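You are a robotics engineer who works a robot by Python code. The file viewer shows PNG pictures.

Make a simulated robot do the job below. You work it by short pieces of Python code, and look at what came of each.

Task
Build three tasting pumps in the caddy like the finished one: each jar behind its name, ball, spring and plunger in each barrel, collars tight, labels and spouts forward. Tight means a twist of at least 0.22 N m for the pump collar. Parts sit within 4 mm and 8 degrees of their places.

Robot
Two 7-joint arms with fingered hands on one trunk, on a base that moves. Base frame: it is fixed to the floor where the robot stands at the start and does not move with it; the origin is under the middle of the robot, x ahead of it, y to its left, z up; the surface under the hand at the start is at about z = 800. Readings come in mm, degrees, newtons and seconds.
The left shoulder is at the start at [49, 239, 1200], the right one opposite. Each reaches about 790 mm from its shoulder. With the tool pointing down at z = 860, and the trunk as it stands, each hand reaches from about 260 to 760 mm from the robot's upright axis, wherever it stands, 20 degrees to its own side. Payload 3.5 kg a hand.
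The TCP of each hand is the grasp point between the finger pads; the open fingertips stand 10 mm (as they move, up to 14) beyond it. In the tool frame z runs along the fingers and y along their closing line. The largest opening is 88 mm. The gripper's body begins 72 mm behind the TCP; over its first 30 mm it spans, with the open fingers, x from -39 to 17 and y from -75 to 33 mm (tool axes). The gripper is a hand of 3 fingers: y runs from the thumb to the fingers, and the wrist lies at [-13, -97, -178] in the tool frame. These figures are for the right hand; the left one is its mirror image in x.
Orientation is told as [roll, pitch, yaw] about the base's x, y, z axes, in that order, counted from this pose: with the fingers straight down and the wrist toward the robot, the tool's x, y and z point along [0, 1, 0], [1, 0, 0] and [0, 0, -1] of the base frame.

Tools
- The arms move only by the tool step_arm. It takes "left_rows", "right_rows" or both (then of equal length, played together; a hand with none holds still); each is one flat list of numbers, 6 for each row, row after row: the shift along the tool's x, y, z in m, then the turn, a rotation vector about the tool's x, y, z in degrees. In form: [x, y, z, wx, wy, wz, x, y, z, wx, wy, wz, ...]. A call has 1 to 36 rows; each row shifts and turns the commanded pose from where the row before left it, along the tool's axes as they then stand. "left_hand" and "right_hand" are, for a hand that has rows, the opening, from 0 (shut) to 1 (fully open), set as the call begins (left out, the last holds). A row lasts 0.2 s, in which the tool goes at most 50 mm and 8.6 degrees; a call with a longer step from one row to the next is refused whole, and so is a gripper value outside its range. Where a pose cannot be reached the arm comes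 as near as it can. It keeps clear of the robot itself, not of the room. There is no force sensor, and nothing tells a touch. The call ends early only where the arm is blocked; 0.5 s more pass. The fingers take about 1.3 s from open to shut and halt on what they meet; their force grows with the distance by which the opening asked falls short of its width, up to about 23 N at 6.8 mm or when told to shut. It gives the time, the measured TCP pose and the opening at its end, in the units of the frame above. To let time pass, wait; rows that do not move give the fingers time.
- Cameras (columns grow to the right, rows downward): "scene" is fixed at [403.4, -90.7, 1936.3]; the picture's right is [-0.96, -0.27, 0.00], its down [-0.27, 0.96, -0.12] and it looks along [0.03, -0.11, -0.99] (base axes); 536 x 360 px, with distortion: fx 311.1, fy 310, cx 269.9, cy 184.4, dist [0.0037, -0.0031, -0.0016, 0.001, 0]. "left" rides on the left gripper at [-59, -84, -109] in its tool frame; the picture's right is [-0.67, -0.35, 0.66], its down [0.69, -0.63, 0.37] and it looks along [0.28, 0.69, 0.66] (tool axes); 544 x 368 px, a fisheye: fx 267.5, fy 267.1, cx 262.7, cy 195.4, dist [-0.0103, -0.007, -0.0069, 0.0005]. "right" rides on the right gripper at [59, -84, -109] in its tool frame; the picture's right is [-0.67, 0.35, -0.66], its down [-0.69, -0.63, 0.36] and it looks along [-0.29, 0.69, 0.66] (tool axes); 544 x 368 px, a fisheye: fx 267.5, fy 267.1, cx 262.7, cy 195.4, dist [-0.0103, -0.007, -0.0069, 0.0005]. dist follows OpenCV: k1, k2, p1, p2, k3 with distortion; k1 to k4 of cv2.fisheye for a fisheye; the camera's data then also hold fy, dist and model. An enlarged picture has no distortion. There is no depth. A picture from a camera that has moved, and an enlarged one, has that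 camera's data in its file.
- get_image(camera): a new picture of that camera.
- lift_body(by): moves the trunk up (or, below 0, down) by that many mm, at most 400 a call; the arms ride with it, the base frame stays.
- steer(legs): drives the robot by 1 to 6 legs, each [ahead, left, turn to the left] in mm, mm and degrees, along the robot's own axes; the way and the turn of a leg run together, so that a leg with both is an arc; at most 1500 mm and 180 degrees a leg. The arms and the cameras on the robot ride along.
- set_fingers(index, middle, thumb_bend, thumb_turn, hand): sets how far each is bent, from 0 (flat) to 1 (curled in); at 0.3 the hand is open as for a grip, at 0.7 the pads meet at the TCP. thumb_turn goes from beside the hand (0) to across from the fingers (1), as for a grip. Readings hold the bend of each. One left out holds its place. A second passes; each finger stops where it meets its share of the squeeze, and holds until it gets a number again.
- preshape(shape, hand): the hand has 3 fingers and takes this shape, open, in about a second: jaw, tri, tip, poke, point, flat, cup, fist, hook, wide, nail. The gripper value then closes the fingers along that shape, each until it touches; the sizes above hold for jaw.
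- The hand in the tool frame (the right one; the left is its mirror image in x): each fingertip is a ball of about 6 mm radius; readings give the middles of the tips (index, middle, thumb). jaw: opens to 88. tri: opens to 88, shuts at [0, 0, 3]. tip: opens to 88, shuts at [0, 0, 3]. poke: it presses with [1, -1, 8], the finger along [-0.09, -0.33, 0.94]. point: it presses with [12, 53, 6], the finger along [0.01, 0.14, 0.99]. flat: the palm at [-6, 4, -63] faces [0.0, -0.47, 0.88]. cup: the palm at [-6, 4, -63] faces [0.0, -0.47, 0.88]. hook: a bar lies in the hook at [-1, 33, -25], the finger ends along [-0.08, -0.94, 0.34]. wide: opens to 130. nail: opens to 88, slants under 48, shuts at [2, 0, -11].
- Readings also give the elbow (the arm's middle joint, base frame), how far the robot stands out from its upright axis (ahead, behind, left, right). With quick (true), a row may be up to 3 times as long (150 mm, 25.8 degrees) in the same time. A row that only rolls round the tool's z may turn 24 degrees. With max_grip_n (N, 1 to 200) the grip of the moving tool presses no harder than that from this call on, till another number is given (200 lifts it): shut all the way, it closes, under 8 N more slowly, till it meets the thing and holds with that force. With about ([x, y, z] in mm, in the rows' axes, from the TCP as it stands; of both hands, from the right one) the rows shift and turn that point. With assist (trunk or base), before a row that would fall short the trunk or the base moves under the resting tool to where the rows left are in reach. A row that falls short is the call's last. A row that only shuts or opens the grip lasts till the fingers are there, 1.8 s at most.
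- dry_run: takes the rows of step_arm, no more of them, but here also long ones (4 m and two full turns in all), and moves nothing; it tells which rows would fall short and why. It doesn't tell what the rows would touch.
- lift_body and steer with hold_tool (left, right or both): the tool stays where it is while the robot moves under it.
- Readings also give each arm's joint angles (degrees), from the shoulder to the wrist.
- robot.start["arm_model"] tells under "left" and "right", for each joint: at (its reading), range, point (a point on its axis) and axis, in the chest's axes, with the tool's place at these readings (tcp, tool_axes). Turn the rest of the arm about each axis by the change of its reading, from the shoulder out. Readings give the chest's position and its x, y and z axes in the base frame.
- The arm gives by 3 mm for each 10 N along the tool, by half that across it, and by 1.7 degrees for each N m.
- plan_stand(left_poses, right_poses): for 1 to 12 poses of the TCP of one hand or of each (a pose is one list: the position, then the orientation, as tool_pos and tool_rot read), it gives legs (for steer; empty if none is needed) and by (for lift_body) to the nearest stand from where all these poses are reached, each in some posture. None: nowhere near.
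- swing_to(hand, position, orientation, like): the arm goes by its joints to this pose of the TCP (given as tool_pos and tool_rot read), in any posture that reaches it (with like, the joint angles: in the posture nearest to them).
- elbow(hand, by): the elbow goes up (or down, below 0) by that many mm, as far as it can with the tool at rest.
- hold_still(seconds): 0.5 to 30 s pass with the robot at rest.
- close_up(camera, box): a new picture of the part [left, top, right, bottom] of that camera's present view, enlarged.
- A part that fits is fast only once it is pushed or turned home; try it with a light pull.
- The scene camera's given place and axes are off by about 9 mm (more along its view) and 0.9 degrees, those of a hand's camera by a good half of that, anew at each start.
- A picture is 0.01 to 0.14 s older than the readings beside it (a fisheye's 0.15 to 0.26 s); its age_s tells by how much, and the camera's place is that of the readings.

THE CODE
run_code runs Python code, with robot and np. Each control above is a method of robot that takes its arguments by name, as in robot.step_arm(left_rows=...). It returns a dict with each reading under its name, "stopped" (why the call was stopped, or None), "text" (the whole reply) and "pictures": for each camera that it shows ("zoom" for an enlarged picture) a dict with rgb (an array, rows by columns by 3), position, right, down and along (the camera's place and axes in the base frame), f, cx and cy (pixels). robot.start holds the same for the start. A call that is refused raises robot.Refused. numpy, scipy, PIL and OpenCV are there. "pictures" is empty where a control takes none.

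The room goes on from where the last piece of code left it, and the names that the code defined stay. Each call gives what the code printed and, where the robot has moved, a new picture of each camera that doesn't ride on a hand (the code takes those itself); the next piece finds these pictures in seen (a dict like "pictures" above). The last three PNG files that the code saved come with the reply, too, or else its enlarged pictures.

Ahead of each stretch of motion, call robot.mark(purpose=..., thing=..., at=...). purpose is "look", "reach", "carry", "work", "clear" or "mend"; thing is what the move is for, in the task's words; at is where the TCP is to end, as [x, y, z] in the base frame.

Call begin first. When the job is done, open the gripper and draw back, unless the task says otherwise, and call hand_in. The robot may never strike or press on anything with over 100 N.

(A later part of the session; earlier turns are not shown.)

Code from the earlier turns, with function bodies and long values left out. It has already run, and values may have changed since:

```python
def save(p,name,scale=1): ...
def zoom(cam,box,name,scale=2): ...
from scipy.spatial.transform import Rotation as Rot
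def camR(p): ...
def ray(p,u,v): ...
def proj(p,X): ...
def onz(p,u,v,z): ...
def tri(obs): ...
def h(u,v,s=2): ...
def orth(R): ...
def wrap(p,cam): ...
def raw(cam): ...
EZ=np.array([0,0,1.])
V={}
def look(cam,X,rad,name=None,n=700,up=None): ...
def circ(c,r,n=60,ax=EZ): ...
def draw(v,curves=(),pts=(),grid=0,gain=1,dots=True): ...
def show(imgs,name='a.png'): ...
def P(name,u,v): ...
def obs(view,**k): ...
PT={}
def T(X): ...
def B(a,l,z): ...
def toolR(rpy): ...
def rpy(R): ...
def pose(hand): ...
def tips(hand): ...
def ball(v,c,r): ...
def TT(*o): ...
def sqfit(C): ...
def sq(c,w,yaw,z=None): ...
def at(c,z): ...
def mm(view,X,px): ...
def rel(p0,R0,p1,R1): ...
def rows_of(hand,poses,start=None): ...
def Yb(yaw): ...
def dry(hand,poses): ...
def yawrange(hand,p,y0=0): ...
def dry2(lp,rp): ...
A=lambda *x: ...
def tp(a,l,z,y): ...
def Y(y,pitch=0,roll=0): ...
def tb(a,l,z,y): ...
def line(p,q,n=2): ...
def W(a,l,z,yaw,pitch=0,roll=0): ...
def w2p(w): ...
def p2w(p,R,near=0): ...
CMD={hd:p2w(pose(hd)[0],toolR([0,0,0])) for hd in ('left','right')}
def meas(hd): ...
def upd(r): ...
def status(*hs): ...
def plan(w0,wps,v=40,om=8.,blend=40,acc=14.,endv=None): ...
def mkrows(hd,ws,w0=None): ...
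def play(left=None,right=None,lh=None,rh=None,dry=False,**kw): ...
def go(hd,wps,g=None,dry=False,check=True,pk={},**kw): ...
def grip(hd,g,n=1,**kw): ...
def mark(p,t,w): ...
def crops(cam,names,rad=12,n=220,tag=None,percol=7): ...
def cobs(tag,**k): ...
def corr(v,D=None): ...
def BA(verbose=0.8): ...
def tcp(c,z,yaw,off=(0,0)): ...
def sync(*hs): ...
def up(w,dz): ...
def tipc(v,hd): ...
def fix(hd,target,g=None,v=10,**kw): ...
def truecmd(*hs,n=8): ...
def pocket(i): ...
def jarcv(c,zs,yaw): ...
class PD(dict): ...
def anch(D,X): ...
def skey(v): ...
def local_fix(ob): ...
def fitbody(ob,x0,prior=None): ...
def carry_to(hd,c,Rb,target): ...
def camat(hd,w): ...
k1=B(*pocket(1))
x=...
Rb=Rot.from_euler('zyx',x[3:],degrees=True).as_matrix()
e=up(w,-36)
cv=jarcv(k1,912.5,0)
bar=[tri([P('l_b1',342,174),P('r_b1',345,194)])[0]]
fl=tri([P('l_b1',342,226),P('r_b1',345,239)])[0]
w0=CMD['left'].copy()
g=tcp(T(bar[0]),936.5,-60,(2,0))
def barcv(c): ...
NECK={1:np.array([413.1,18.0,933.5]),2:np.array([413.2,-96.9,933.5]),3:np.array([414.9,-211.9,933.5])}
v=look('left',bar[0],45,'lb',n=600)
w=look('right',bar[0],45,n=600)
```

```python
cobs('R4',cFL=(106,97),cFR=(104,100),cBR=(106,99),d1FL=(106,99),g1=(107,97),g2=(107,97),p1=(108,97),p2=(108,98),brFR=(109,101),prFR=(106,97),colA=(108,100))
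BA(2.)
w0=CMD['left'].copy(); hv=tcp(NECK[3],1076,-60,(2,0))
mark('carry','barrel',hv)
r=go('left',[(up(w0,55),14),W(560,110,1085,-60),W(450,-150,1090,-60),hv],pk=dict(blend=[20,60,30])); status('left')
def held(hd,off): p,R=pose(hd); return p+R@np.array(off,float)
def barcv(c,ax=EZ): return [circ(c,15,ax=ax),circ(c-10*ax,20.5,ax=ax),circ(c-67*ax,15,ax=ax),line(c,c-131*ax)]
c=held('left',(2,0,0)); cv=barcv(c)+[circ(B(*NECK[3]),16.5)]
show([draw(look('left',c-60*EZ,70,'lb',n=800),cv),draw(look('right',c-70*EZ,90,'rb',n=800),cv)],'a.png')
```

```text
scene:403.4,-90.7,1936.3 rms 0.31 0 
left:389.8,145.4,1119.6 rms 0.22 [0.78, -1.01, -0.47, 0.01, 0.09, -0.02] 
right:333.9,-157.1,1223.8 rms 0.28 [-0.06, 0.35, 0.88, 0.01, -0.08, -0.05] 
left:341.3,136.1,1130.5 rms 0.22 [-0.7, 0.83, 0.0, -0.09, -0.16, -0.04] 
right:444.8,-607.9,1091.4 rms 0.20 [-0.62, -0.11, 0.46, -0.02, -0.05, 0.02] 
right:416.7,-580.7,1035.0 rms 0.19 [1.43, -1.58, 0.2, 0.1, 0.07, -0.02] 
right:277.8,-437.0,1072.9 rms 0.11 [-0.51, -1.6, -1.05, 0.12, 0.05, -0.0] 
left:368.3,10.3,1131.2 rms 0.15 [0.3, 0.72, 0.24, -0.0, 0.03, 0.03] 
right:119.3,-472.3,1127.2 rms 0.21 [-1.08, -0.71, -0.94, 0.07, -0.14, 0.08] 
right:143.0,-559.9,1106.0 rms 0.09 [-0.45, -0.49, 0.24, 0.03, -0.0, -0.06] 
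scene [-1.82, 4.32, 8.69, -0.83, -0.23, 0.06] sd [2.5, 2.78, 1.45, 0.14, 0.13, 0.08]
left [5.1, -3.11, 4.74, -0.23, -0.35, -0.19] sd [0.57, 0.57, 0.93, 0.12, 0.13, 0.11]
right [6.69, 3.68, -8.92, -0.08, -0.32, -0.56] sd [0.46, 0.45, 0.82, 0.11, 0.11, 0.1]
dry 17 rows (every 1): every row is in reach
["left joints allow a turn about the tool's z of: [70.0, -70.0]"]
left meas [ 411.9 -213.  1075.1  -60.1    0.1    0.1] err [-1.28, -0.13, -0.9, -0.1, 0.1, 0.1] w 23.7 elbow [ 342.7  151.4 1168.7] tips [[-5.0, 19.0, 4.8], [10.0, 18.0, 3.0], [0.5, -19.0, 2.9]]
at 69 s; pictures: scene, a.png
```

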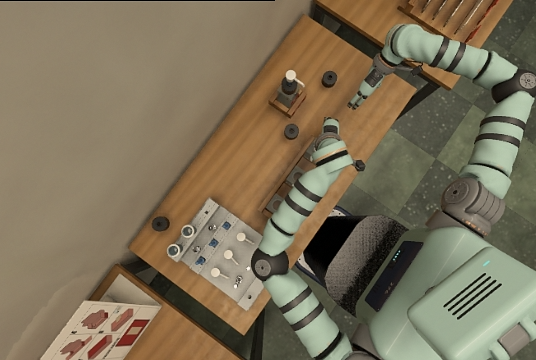

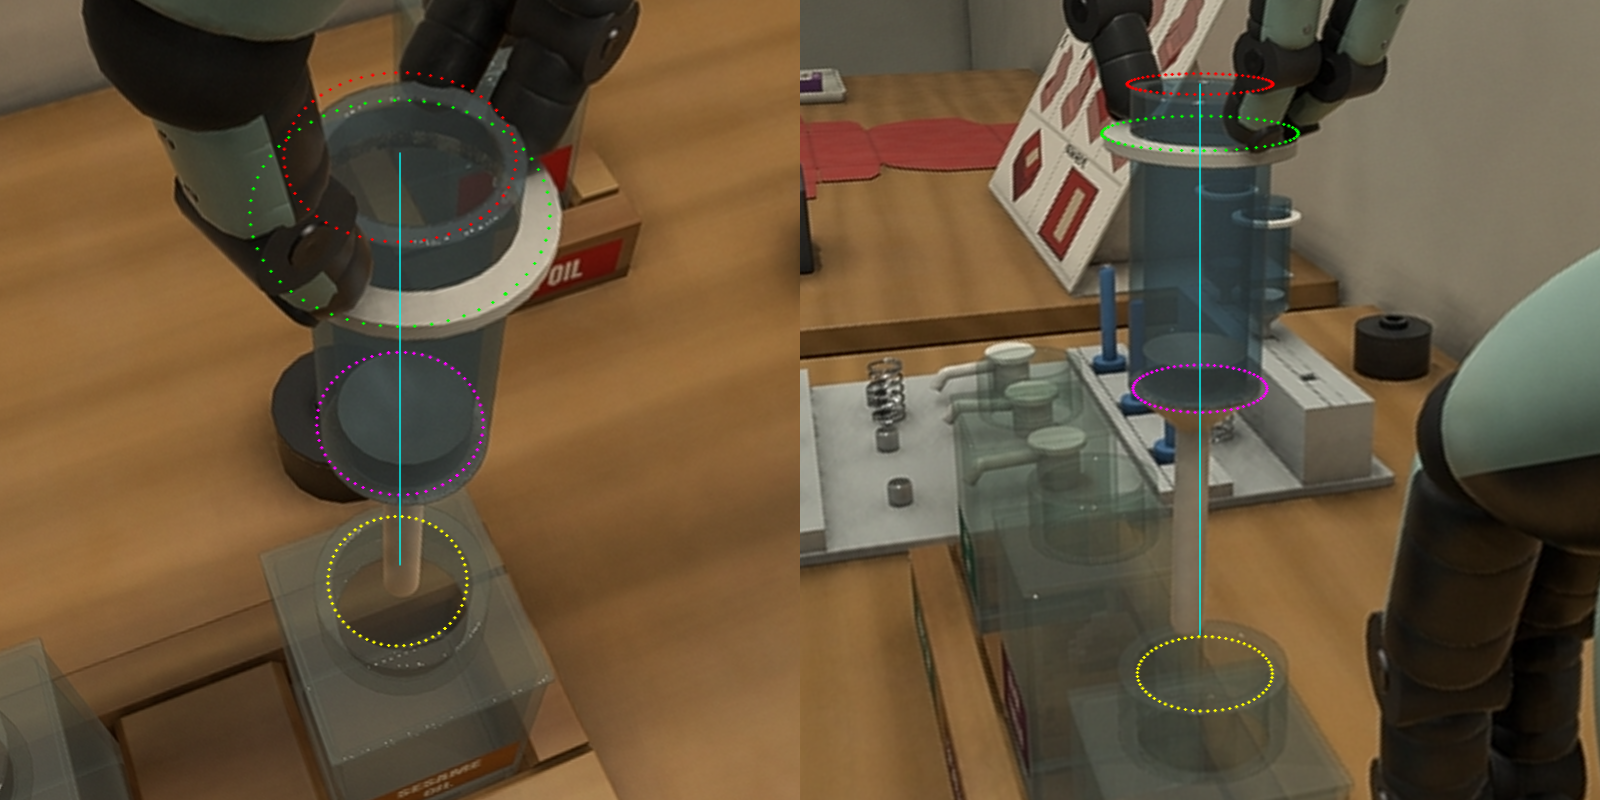

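```python
local_fix([('lb',B(*NECK[3]),402,588)])
x,f=fitbody([('lb',(0,0,0),409,168),('lb',(0,0,-67),403,431),('lb',(0,0,-130),402,582),('rb',(0,0,0),403,88),('rb',(0,0,-10),400,136),('rb',(0,0,-67),395,389),('rb',(0,0,-127),388,620)],np.r_[T(c),0,0,0],prior=[9,9,9,.001,9,9])
Rb=Rot.from_euler('zyx',x[3:],degrees=True).as_matrix()
w=carry_to('left',x[:3],Rb,np.r_[NECK[3][:2],1060]); e=up(w,-(1060-946.5)); print(w)
mark('carry','barrel',e)
r=go('left',[(w,14),(up(w,-48),18),(up(w,-70),8),(e,12)],pk=dict(blend=2),check=False); status('left')
c=B(*NECK[3])+13*EZ; cv=barcv(c)
show([draw(look('left',c-20*EZ,55,'lb',n=700),cv),draw(look('right',c-20*EZ,55,'rb',n=700),cv)],'a.png')
```

```text
left:240.7,-269.1,1184.9 [-1.67, 0.47, 0.47, -0.02, -0.12, 0.05] res [-0.1 -0.1]
fit [ 414.1 -212.5 1074.5   -0.     1.1    0.9] res [ 0.  -0.3  0.2  1.1 -0.1  0.2 -0.1 -0.4  0.3 -0.2  0.1  0.   0.6  0.2]
[ 413.9 -212.3 1061.5  -60.    -1.3    0.5]
["left joints allow a turn about the tool's z of: [70.0, -60.0]"]
left meas [ 413.4 -212.8  949.   -60.    -1.2    0.3] err [-0.51, -0.53, 1.0, 0.01, 0.09, -0.19] w 24.2 elbow [ 322.1  165.3 1094.7] tips [[-5.0, 19.0, 4.8], [10.4, 17.4, 3.6], [0.5, -19.0, 2.9]]
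at 71 s; pictures: scene, a.png
```

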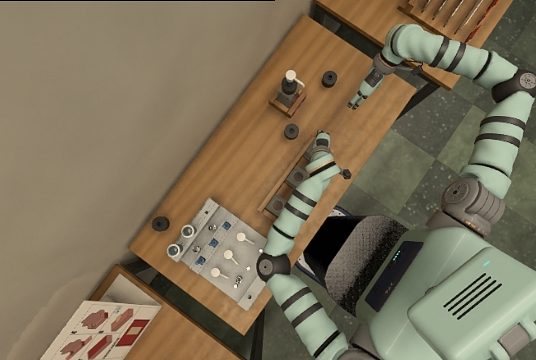

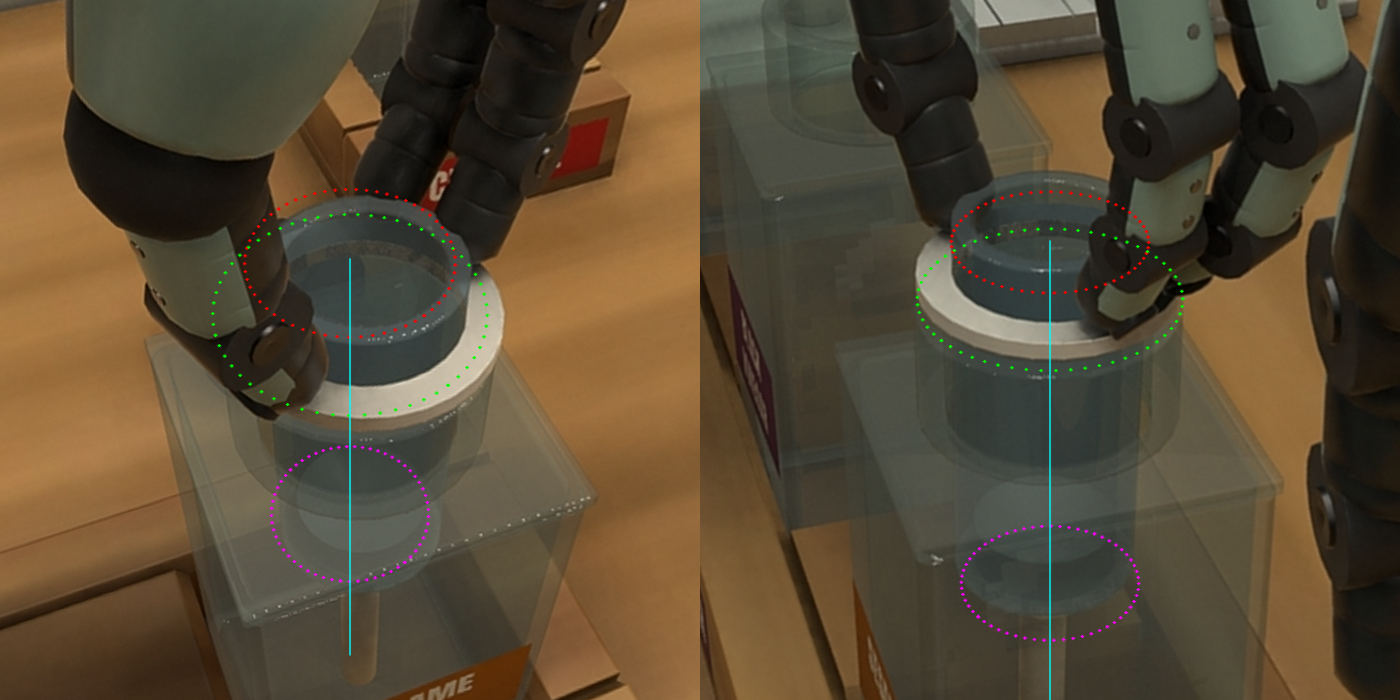

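```python
w0=CMD['left'].copy(); BAR={2:np.array([597.8,253.1,937]),3:np.array([597.7,328.0,937])}
mark('clear','barrel',up(w0,40)); grip('left',0.47)
g=tcp(BAR[2],937.3,-60,(2,0))+[0.6,0,0.5,0,0,0]
mark('reach','barrel',g)
go('left',[(up(w0,40),25),W(470,-60,995,-60),up(g,45),(g,10)],pk=dict(blend=[20,60,18])); status('left')
c=B(*BAR[2]); v=look('left',c,45,'lb',n=600); w=look('right',c,45,n=600); c3=B(*NECK[3])+13*EZ
show([draw(v,barcv(c)+tipc(v,'left')),draw(w,barcv(c)+tipc(w,'left'))],'a.png')
show([draw(look('right',c3-15*EZ,40,'r_b3',n=800),gain=1.3),draw(look('scene',c3,40,'s_b3',n=800),gain=1.2)],'b.png')
```

```text
["left joints allow a turn about the tool's z of: [70.0, -60.0]"]
dry 19 rows (every 1): every row is in reach
["left joints allow a turn about the tool's z of: [40.0, -140.0]"]
left meas [595.8 254.4 936.1 -60.    0.2   0.1] err [-0.83, 2.32, -1.7, 0.0, 0.2, 0.1] w 40.4 elbow [ 278.5  412.2 1100.4] tips [[-5.5, 27.4, 3.4], [9.6, 27.3, 3.3], [0.4, -26.8, 2.7]]
at 77 s; pictures: scene, a.png, b.png
```

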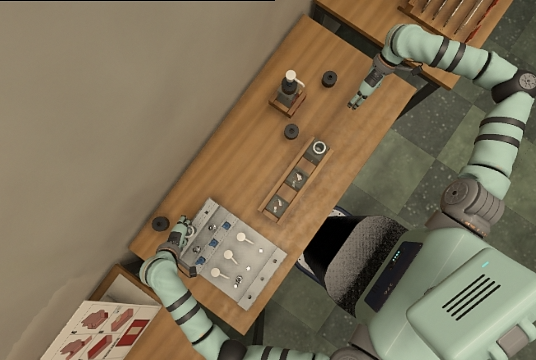

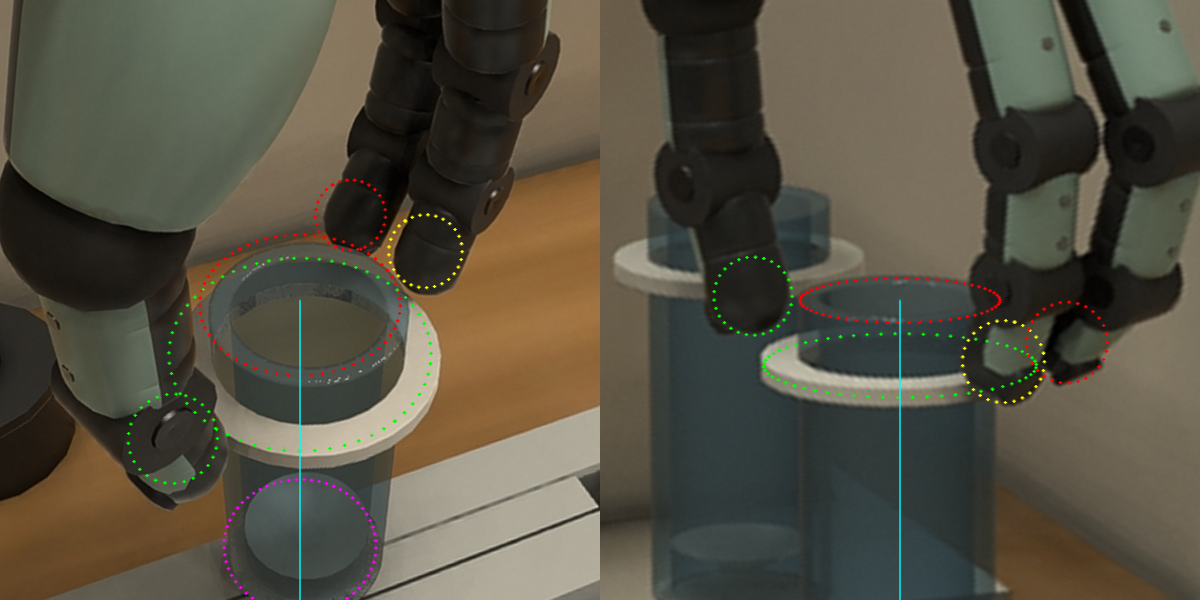

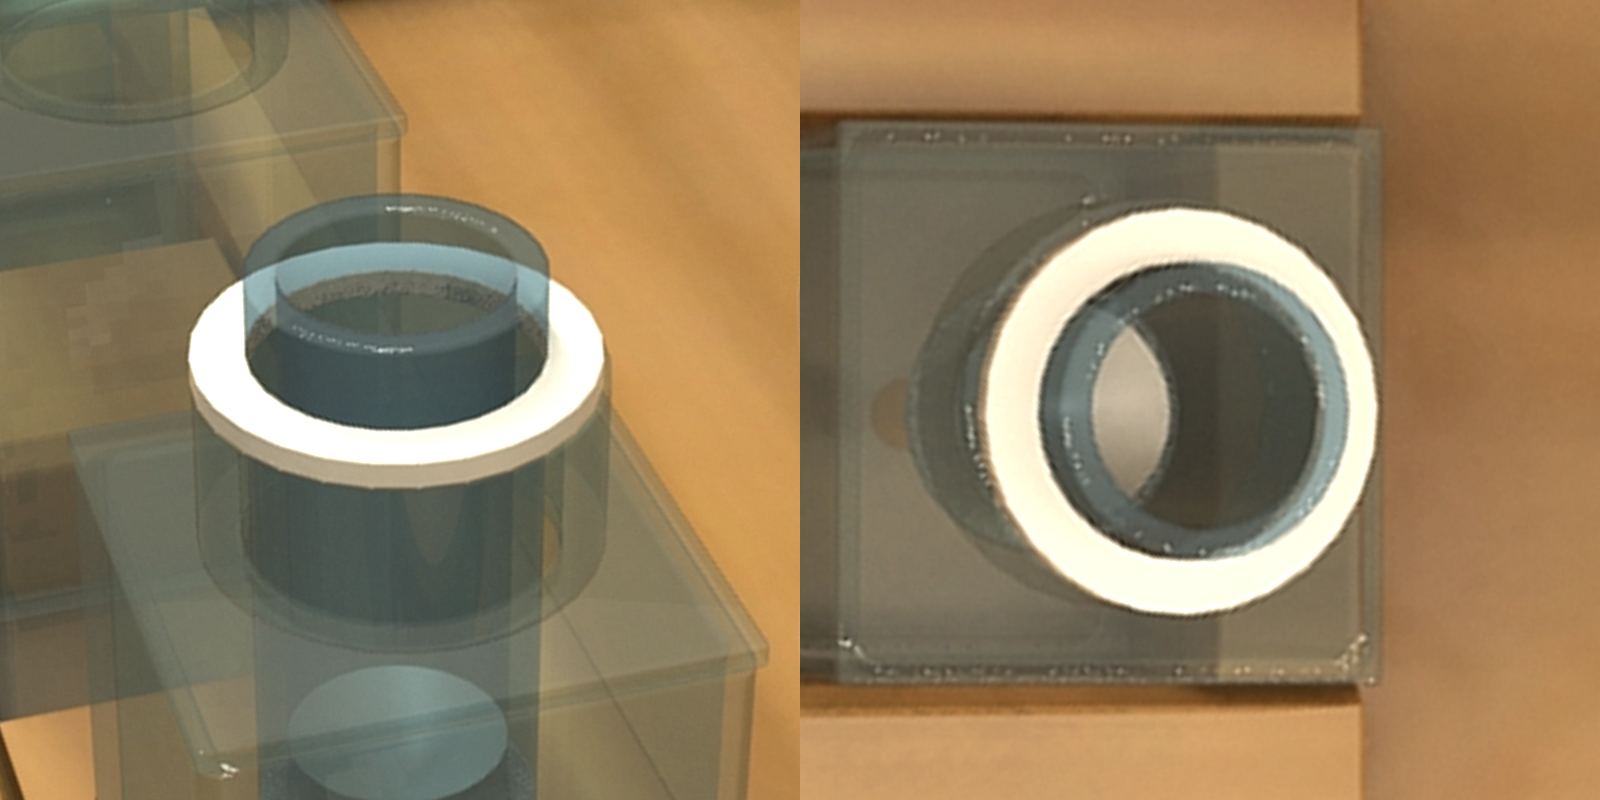

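```python
BT={}
X=TT(('r_b3',397,354),('s_b3',381,411)); BT[3]=T(X)+[0,0,10]
go('left',[(CMD['left']+[0,-2.8,1,0,0,0],6)],check=False); status('left')
grip('left',0.28); status('left')
w0=CMD['left'].copy(); hv=tcp(NECK[2],1078,-60,(2,0))+[1.5,0,0,0,0,0]
mark('carry','barrel',hv)
r=go('left',[(up(w0,55),14),W(560,185,1085,-60),W(450,-40,1090,-60),hv],pk=dict(blend=[20,60,30])); status('left')
c=held('left',(2,0,0)); cv=barcv(c)+[circ(B(*NECK[2])+1.5*EZ,16.5)]
show([draw(look('left',c-60*EZ,70,'lb',n=800),cv),draw(look('right',c-70*EZ,90,'rb',n=800),cv)],'a.png')
```

```text
[ 414.1 -212.6  937.4] err [0.3 0.3]
["left joints allow a turn about the tool's z of: [40.0, -140.0]"]
left meas [596.5 250.5 939.9 -60.    0.2   0.1] err [-0.13, 1.22, 1.1, 0.0, 0.2, 0.1] w 40.4 elbow [ 279.1  410.6 1102. ] tips [[-5.5, 27.4, 3.4], [9.6, 27.3, 3.3], [0.4, -26.8, 2.7]]
["left joints allow a turn about the tool's z of: [40.0, -140.0]"]
left meas [596.7 250.5 940.  -60.    0.1   0.2] err [-0.0, 1.16, 1.2, 0.0, 0.1, 0.2] w 25.5 elbow [ 279.1  410.6 1102. ] tips [[-5.2, 17.1, 3.0], [8.8, 21.2, 2.7], [0.7, -19.5, 2.0]]
dry 16 rows (every 1): every row is in reach
["left joints allow a turn about the tool's z of: [100.0, -100.0]"]
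left meas [ 412.7  -97.6 1076.8  -60.     0.2    0.2] err [-0.28, 0.32, -1.2, 0.0, 0.2, 0.2] w 24.3 elbow [ 356.7  269.6 1181.2] tips [[-4.8, 17.5, 3.6], [9.3, 18.6, 2.1], [0.8, -20.3, 2.4]]
at 82 s; pictures: scene, a.png
```

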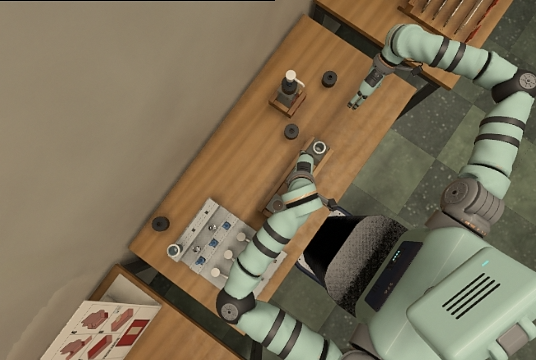

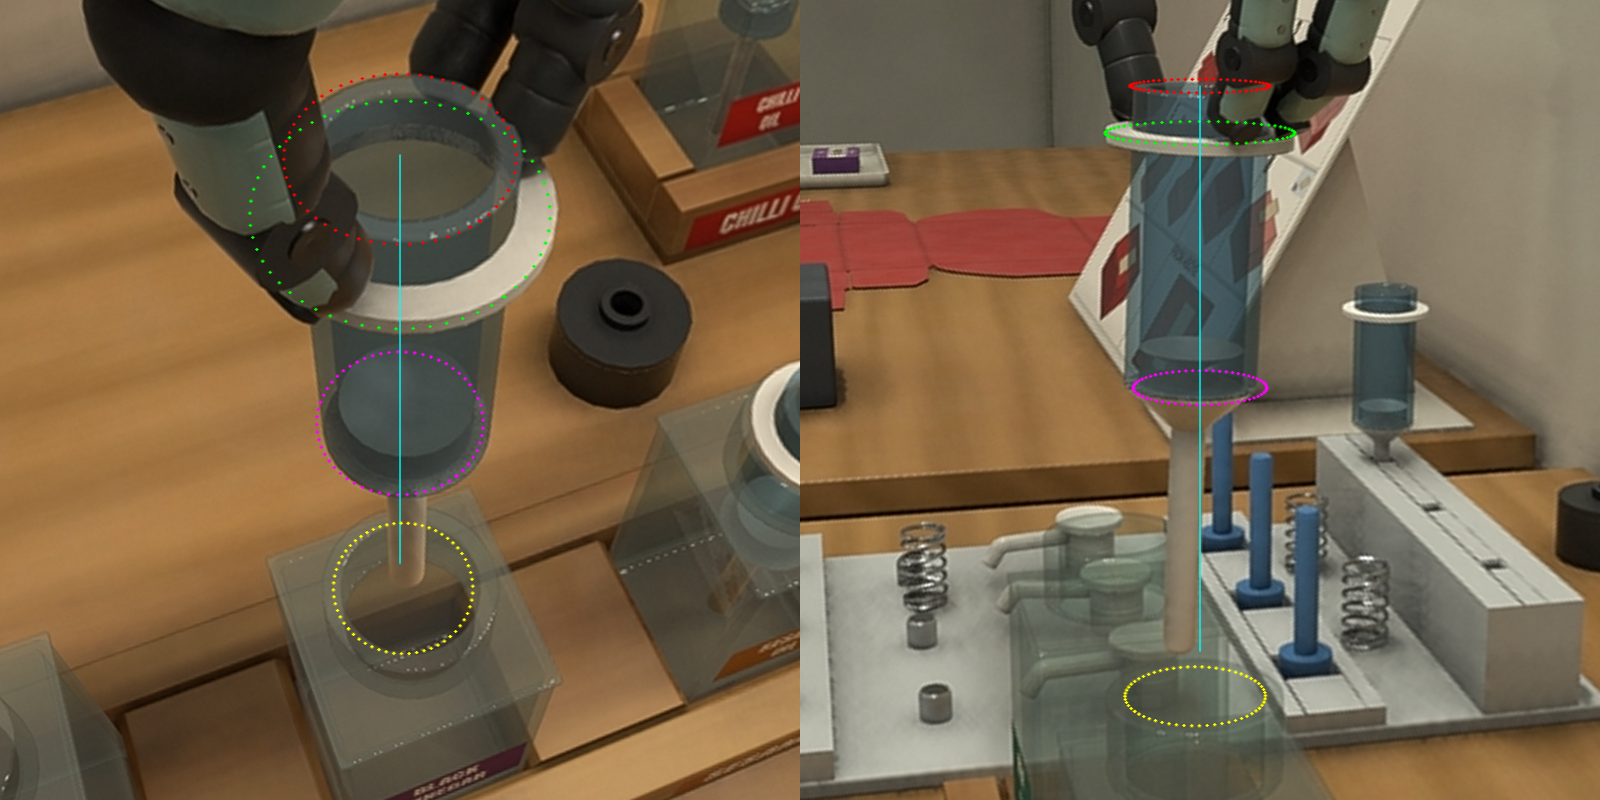

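```python
for i in NECK: NECK[i][2]=934.5
local_fix([('lb',B(*NECK[2]),408,591)])
x,f=fitbody([('lb',(0,0,0),403,158),('lb',(0,0,-67),405,425),('lb',(0,0,-131),406,572),('rb',(0,0,0),403,90),('rb',(0,0,-10),400,135),('rb',(0,0,-67),393,388),('rb',(0,0,-131),378,649)],np.r_[T(c),0,0,0],prior=[9,9,9,.001,9,9])
Rb=Rot.from_euler('zyx',x[3:],degrees=True).as_matrix()
w=carry_to('left',x[:3],Rb,np.r_[NECK[2][:2],1060]); e=up(w,-(1060-946.5)); print(w)
mark('carry','barrel',e)
r=go('left',[(w,14),(up(w,-48),18),(up(w,-70),10),(e,12)],pk=dict(blend=2),check=False); status('left')
c=B(*NECK[2])+13*EZ; cv=barcv(c)
show([draw(look('left',c-20*EZ,55,'lb',n=500),cv),draw(look('right',c-20*EZ,55,'rb',n=500),cv)],'a.png')
```

```text
left:281.4,-162.3,1187.4 [-0.93, 0.71, 0.12, -0.04, -0.06, 0.04] res [-0.1 -0. ]
fit [ 415.2  -96.4 1076.7   -0.     1.6    0.2] res [ 0.2 -0.1  0.1  1.1  0.1  1.9  0.  -0.9  0.4 -0.6  0.3 -0.3  2.   0.5]
[ 410.9  -98.4 1061.3  -60.    -1.     1.3]
STOPPED: stopped in row 11 (left hand): the arm was blocked; the commanded pose is now the measured one
["left joints allow a turn about the tool's z of: [130.0, -80.0]", 'stopped in row 11 (left hand): the arm was blocked; the commanded pose is now the measured one']
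left meas [416.5 -99.6 974.  -59.7  -1.6   1.5] err [5.62, -1.21, 26.22, 0.32, -0.57, 0.2] w 25.9 elbow [ 340.1  278.7 1109.5] tips [[-4.9, 16.6, 2.7], [8.6, 19.1, 3.5], [1.0, -18.7, 2.3]]
at 85 s; pictures: scene, a.png
```

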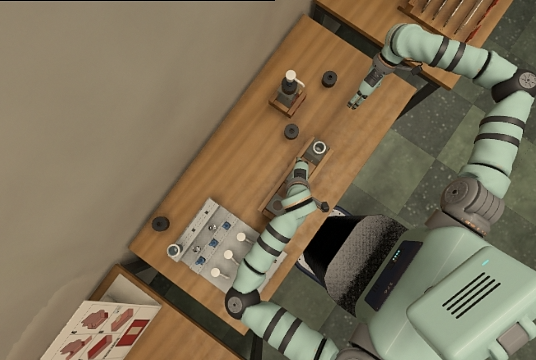

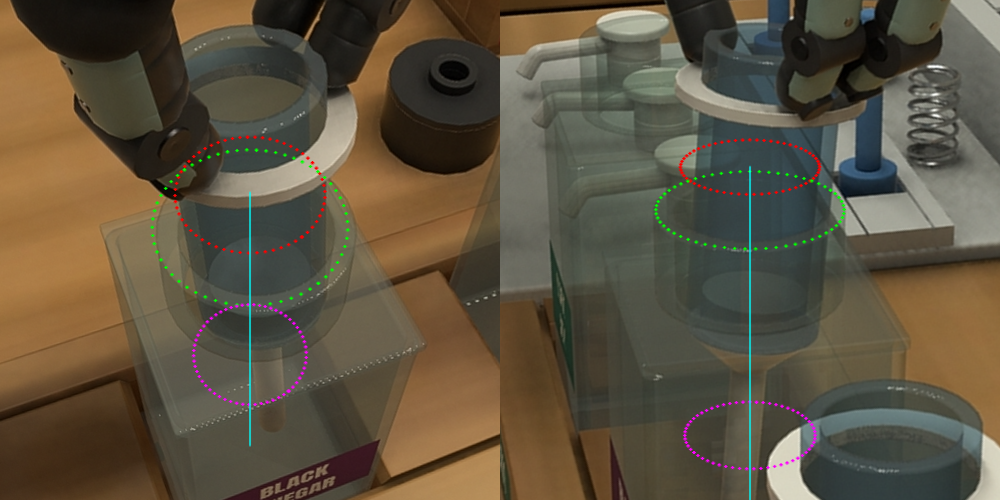

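```python
print(r['text']); truecmd('left',n=4); status('left')
c=held('left',(2,0,0))
show([draw(look('left',c-50*EZ,60,'lb',n=850),gain=1.3),draw(look('right',c-55*EZ,80,'rb',n=850),gain=1.3)],'a.png')
show([crops('right',['cFL','cFR','cBR','d1FL','g1','brFR','colA'],rad=18,n=200,tag='R5')],'b.png')
```

```text
clock: 85.2
left_tool_pos: [356.1, -237.9, 974.0]
left_tool_rot: [1.5, -1.6, -80.0]
left_width: 25.9
left_shape: jaw
left_bend: [0.6, 0.58, 0.58, 1.0]
left_fingertips: [[-4.9, 16.6, 2.7], [8.6, 19.1, 3.5], [1.0, -18.7, 2.3]]
left_joint angles: [71.8, 25.2, -63.0, 106.4, 74.1, -80.0, 54.6]
left_elbow: [415.7, 143.4, 1109.5]
right_tool_pos: [235.6, -517.1, 997.3]
right_tool_rot: [0.2, -0.2, 61.4]
right_width: 64.1
right_shape: jaw
right_bend: [0.4, 0.4, 0.42, 0.99]
right_fingertips: [[4.8, 38.8, 4.4], [-9.1, 38.3, 2.8], [0.0, -40.6, 1.7]]
right_joint angles: [22.4, 89.9, -20.1, 96.4, 151.7, -88.1, -49.1]
right_elbow: [-82.6, -539.7, 1199.5]
left joints allow a turn about the tool's z of: [130.0, -80.0]
trunk travel left (down, up): [-274.0, 180.0]
robot x, y, heading: [3.1, -2.7, -20.0]
stands out: [455.0, 264.0, 329.0, 600.0]
chest position: [0.6, -2.8, 1198.6]
chest axes: [[0.9356, -0.3408, -0.0918], [0.3425, 0.9395, 0.0027], [0.0853, -0.034, 0.9958]]
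stopped in row 11 (left hand): the arm was blocked; the commanded pose is now the measured one
left meas [416.5 -99.6 974.  -59.7  -1.6   1.5] err [1.93, -1.73, -2.89, 0.01, 0.19, -0.13] w 25.9 elbow [ 340.1  278.7 1109.5] tips [[-4.9, 16.6, 2.7], [8.6, 19.1, 3.5], [1.0, -18.7, 2.3]]
at 85 s; pictures: scene, a.png, b.png
```

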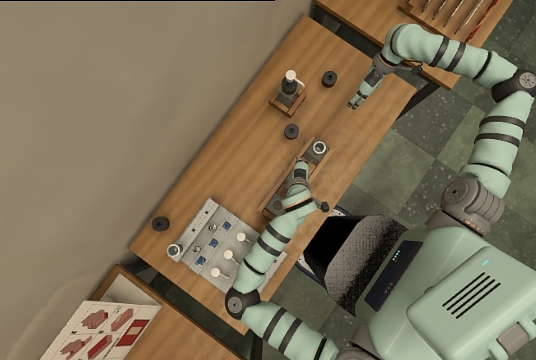

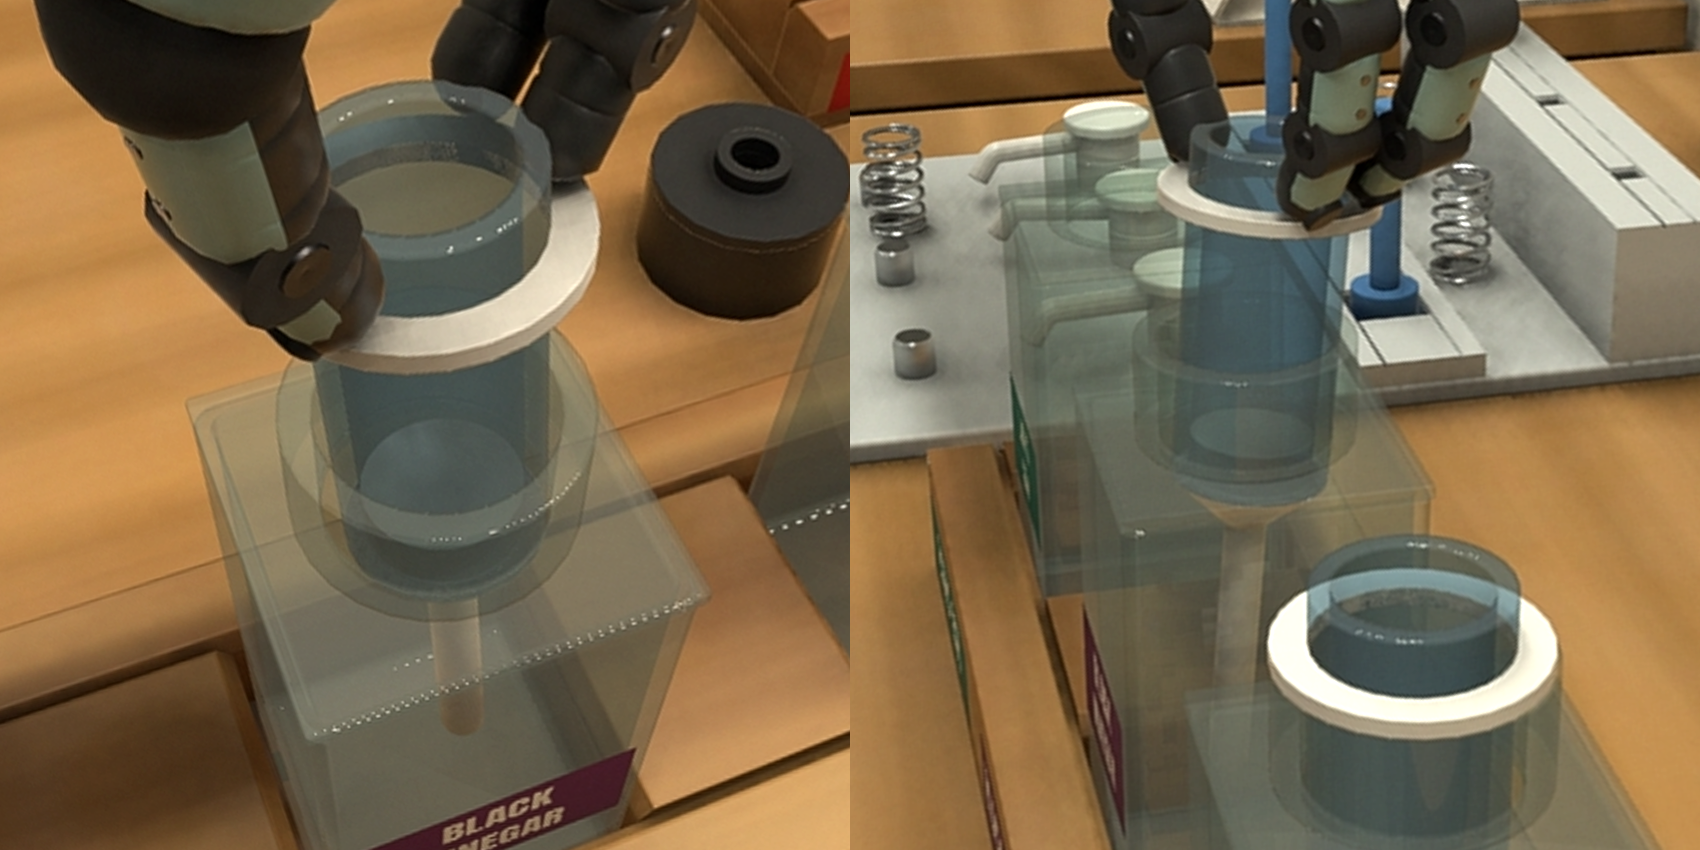

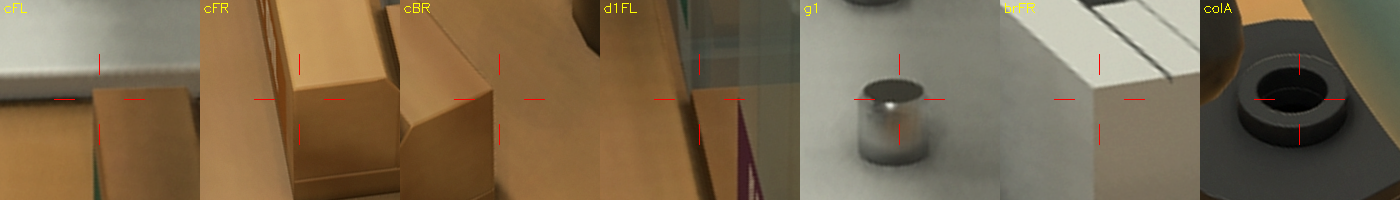

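```python
local_fix([('R5_cFL',PT['cFL'],93,89),('R5_cFR',PT['cFR'],93,89),('R5_cBR',PT['cBR'],93,89),('R5_d1FL',PT['d1FL'],93,90),('R5_g1',PT['g1'],93,90),('R5_brFR',PT['brFR'],93,89),('R5_colA',PT['colA'],92,89)])
local_fix([('lb',PT['colA'],753,153),('lb',PT['d1FR'],216,648)])
x,f=fitbody([('lb',(0,0,0),430,171),('lb',(0,0,-58),441,485),('lb',(0,0,-131),459,716),('rb',(0,0,0),425,143),('rb',(0,0,-10),420,194),('rb',(0,0,-58),400,434),('rb',(0,0,-67),398,470),('rb',(0,0,-108),387,660)],np.r_[T(c),0,0,0],prior=[9,9,9,.001,9,9])
print('at neck',T(f((0,0,-38))),T(f((0,0,-62))),NECK[2])
cv=[circ(B(*NECK[2]),20.5),circ(B(*NECK[2])-20*EZ,20.5),sq(B(*NECK[2]),57,0,914.5),f(circ([0,0,0],15)),f(circ([0,0,-67],15))]
show([draw(V['lb'],cv,gain=1.3),draw(V['rb'],cv,gain=1.3)],'a.png')
```

```text
right:143.0,-559.9,1106.0 [-1.19, 1.63, 0.98, 0.05, -0.03, 0.02] res [ 0.1  0.1  0.2  0.1 -0.1  0.2  0.1 -0.2  0.1 -0.1 -0.3 -0.  -0.   0.2]
left:278.4,-159.7,1080.6 [34.7, -12.75, -34.67, -1.79, -4.06, -6.73] res [-3.7 -8.3  4.4 10.7]
fit [415.3 -96.5 965.6   0.   11.3  -3.8] res [ -5.8 -20.   -4.9 -21.6  -5.8 -17.3  -4.8   6.5  -5.6   6.9 -10.2   7.6 -11.4   9.  -16.4   9.5]
at neck [407.8 -98.9 928.4] [ 403.1 -100.4  904.9] [413.2 -96.9 934.5]
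at 85 s; pictures: a.png
```

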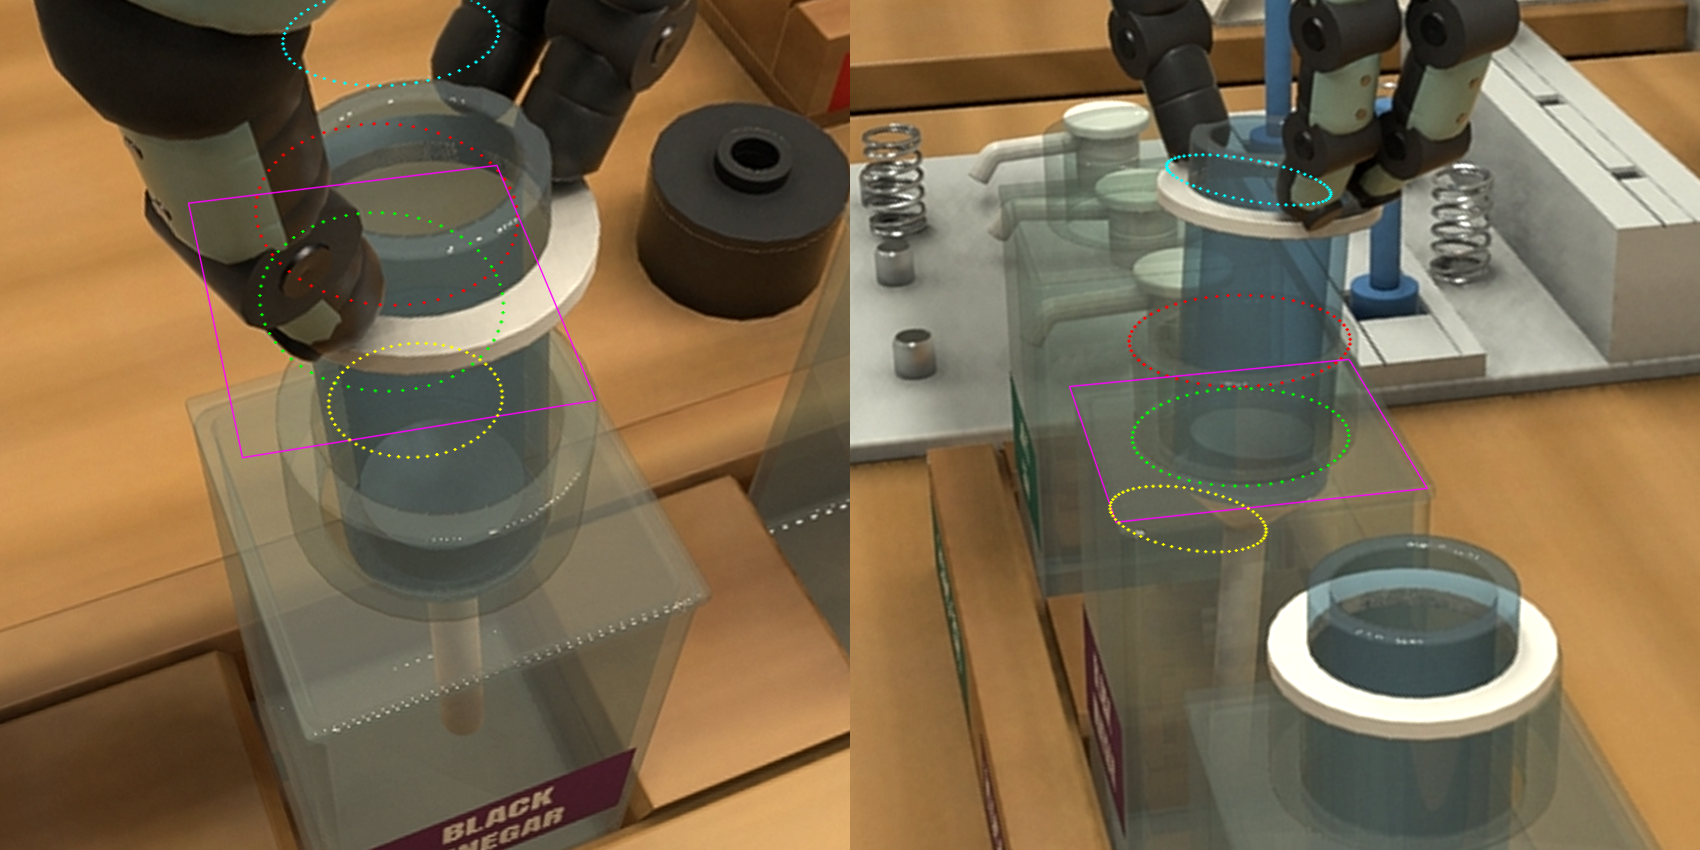

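```python
local_fix([('lb',PT['colA'],753,153),('lb',PT['d1BR'],216,648)])
x,f=fitbody([('lb',(0,0,0),430,171),('lb',(0,0,-58),441,485),('lb',(0,0,-131),459,716),('rb',(0,0,0),425,143),('rb',(0,0,-10),420,194),('rb',(0,0,-58),400,434),('rb',(0,0,-67),398,470),('rb',(0,0,-108),387,660)],np.r_[T(c),0,0,0],prior=[9,9,9,.001,9,9])
print('at neck',T(f((0,0,-38))),T(f((0,0,-62))),NECK[2])
X=TT(('lb',713,594),('rb',586,490)); X2=TT(('lb',187,399),('rb',224,394)) 
cv=[circ(B(*NECK[2]),20.5),circ(B(*NECK[2])-20*EZ,20.5),sq(B(*NECK[2]),57,0,914.5),f(circ([0,0,0],15)),f(circ([0,0,-67],15))]
show([draw(V['lb'],cv,gain=1.3),draw(V['rb'],cv,gain=1.3)],'a.png')
```

```text
left:278.4,-159.7,1080.6 [-0.46, 0.32, 1.72, -0.08, -0.05, -0.01] res [-0.2  0.1  0.2 -0.1]
fit [418.9 -98.7 973.6  -0.    4.1  -1. ] res [-0.4 -1.1  0.3 -0.7 -0.7  0.4 -0.8 -0.7 -0.5 -0.3  0.2  0.1  0.1  1.4 -0.2  0.8]
at neck [416.2 -99.3 935.7] [414.5 -99.7 911.8] [413.2 -96.9 934.5]
[ 415.8 -135.7  909.4] err [26.5 26.5]
[402.3 -71.8 930.2] err [22.8 22.8]
at 85 s; pictures: a.png
```

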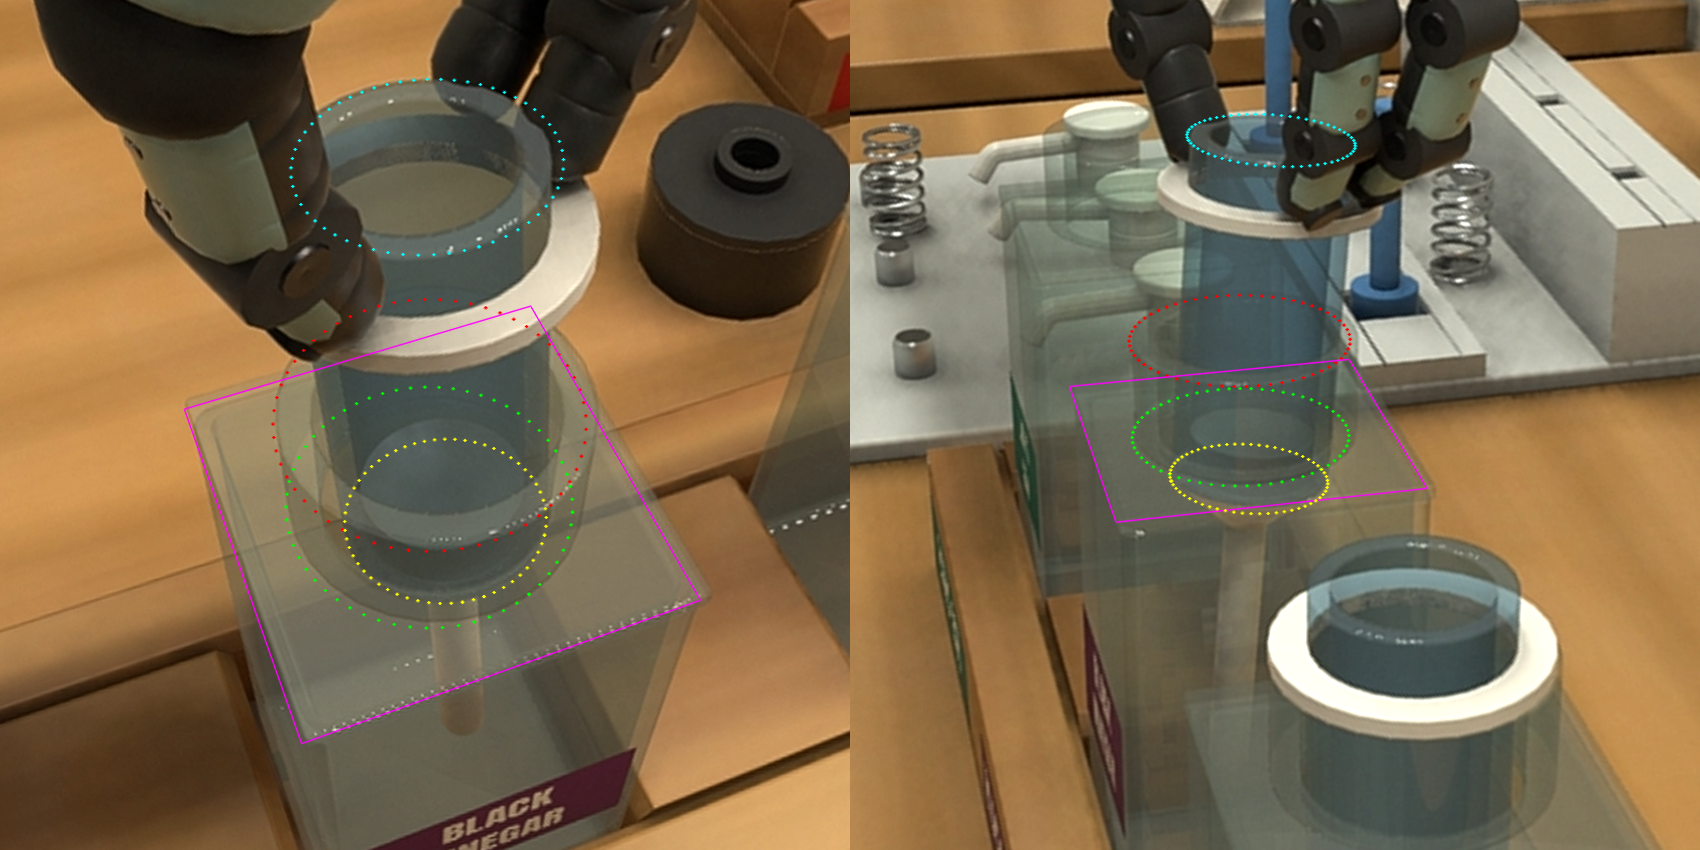

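```python
def descend(hd,total,step=8,lim=3.0,v=5,first=None):
    "lower in short calls; stop when the hand lags (contact)"
    e0=(meas(hd)-CMD[hd])[2]; done=0; base=min(e0,0.5)
    while done<total-1e-6:
        d=min(step,total-done); r=go(hd,[(up(CMD[hd],-d),v)],check=False); done+=d; e=(meas(hd)-CMD[hd])
        print('  down',round(done,1),'z',round(meas(hd)[2],1),'err',e[:3])
        if r.get('stopped') or e[2]>lim: return False
    return True
_play=play
def play(*a,**k):
    import io,contextlib
    buf=io.StringIO()
    with contextlib.redirect_stdout(buf): r=_play(*a,**k)
    for l in buf.getvalue().split('\n'):
        if l and not (l.startswith('["') and 'joints allow' in l and 'stopped' not in l and 'short' not in l): print(l)
    return r
Rb=Rot.from_euler('zyx',x[3:]*0.85,degrees=True).as_matrix()
w=carry_to('left',x[:3],Rb,[414.3,-98.2,970]); print(w)
mark('mend','barrel',up(w,-24))
go('left',[(w,4)],check=False); status('left')
descend('left',12,step=12,lim=2.5)
c=held('left',(2,0,0))
show([draw(look('left',c-35*EZ,50,'lb',n=600),gain=1.3),draw(look('right',c-35*EZ,60,'rb',n=600),gain=1.3)],'a.png')
```

```text
[409.8 -97.4 973.  -59.8  -2.8   5. ]
left meas [409.7 -97.8 973.  -60.   -2.7   4.9] err [-0.12, -0.44, -0.04, -0.18, 0.13, -0.13] w 23.2 elbow [ 339.3  278.  1107.6] tips [[-5.1, 16.0, 4.0], [9.0, 19.1, 4.0], [1.8, -19.2, 3.0]]
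  down 12 z 960.8 err [-1.1 -0.5 -0.2]
at 88 s; pictures: scene, a.png
```

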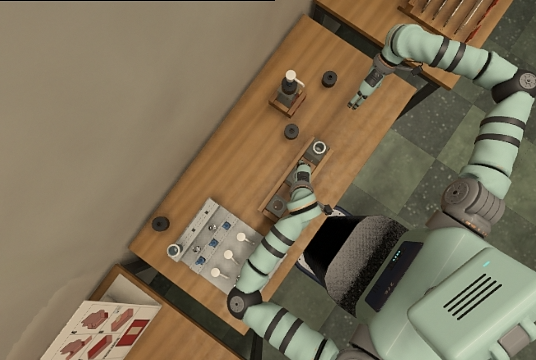

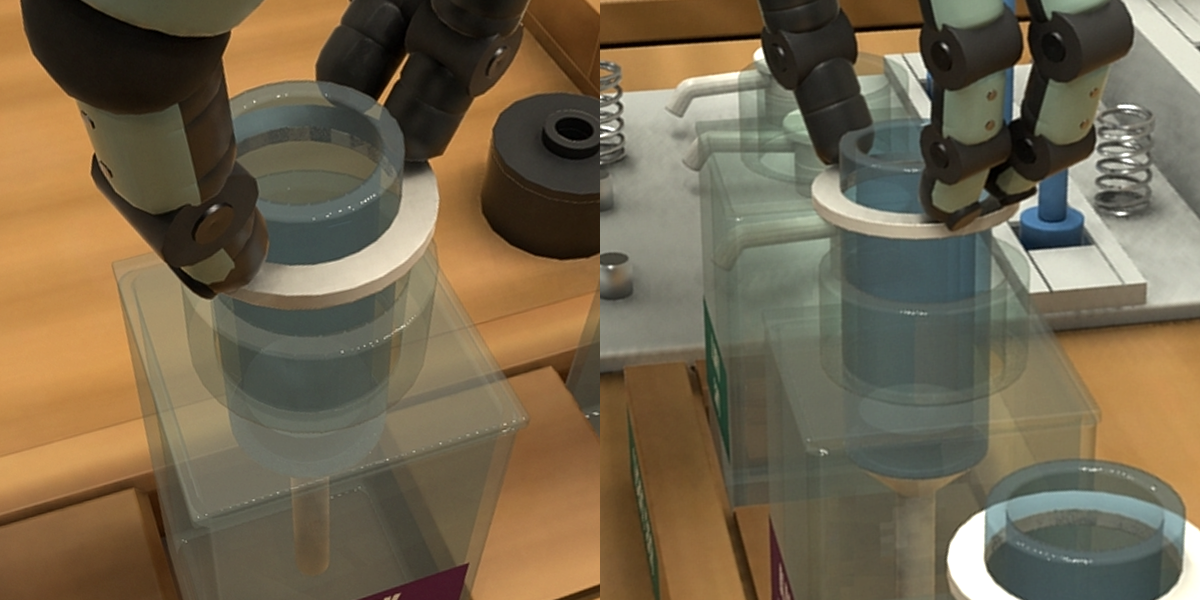

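```python
mark('carry','barrel',up(CMD['left'],-11))
go('left',[(CMD['left']+[1.3,0,-11,0,0,0],5)],check=False); status('left')
w0=CMD['left'].copy()
show([draw(look('right',B(*NECK[2]),45,n=500),gain=1.3)],'b.png')
mark('clear','barrel',up(w0,40)); grip('left',0.47)
g=tcp(BAR[3],938,-60,(2,0))+[0.6,-1.5,0.5,0,0,0]
mark('reach','barrel',g)
go('left',[(up(w0,40),25),W(470,20,995,-60),up(g,45),(g,9)],pk=dict(blend=[20,60,18])); status('left')
c=B(*BAR[3]); v=look('left',c,45,'lb',n=600); w=look('right',c,45,n=600)
show([draw(v,barcv(c)+tipc(v,'left')),draw(w,barcv(c)+tipc(w,'left'))],'a.png')
c2=B(*NECK[2])+13*EZ; c1=B(*NECK[1])
show([draw(look('right',c2-15*EZ,40,'r_b2',n=600),gain=1.3),draw(look('scene',c2,40,'s_b2',n=600),gain=1.2),draw(look('right',c1,40,'r_n1',n=600),[circ(c1,20.5),circ(c1,16.5)],gain=1.3)],'c.png')
```

```text
left meas [411.6 -99.8 948.9 -60.   -2.7   4.9] err [0.48, -2.4, -1.14, -0.18, 0.13, -0.13] w 22.8 elbow [ 332.2  278.  1092.1] tips [[-5.1, 16.0, 4.0], [9.0, 19.1, 4.0], [1.4, -19.1, 3.0]]
dry 19 rows (every 1): every row is in reach
left meas [597.7 325.3 938.3 -59.8  -0.1   0. ] err [1.11, -0.24, -0.2, 0.2, -0.1, 0.0] w 40.1 elbow [ 271.5  432.7 1122.3] tips [[-5.1, 26.5, 3.5], [9.8, 26.5, 3.8], [0.4, -28.1, 2.1]]
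at 94 s; pictures: scene, b.png, a.png, c.png
```

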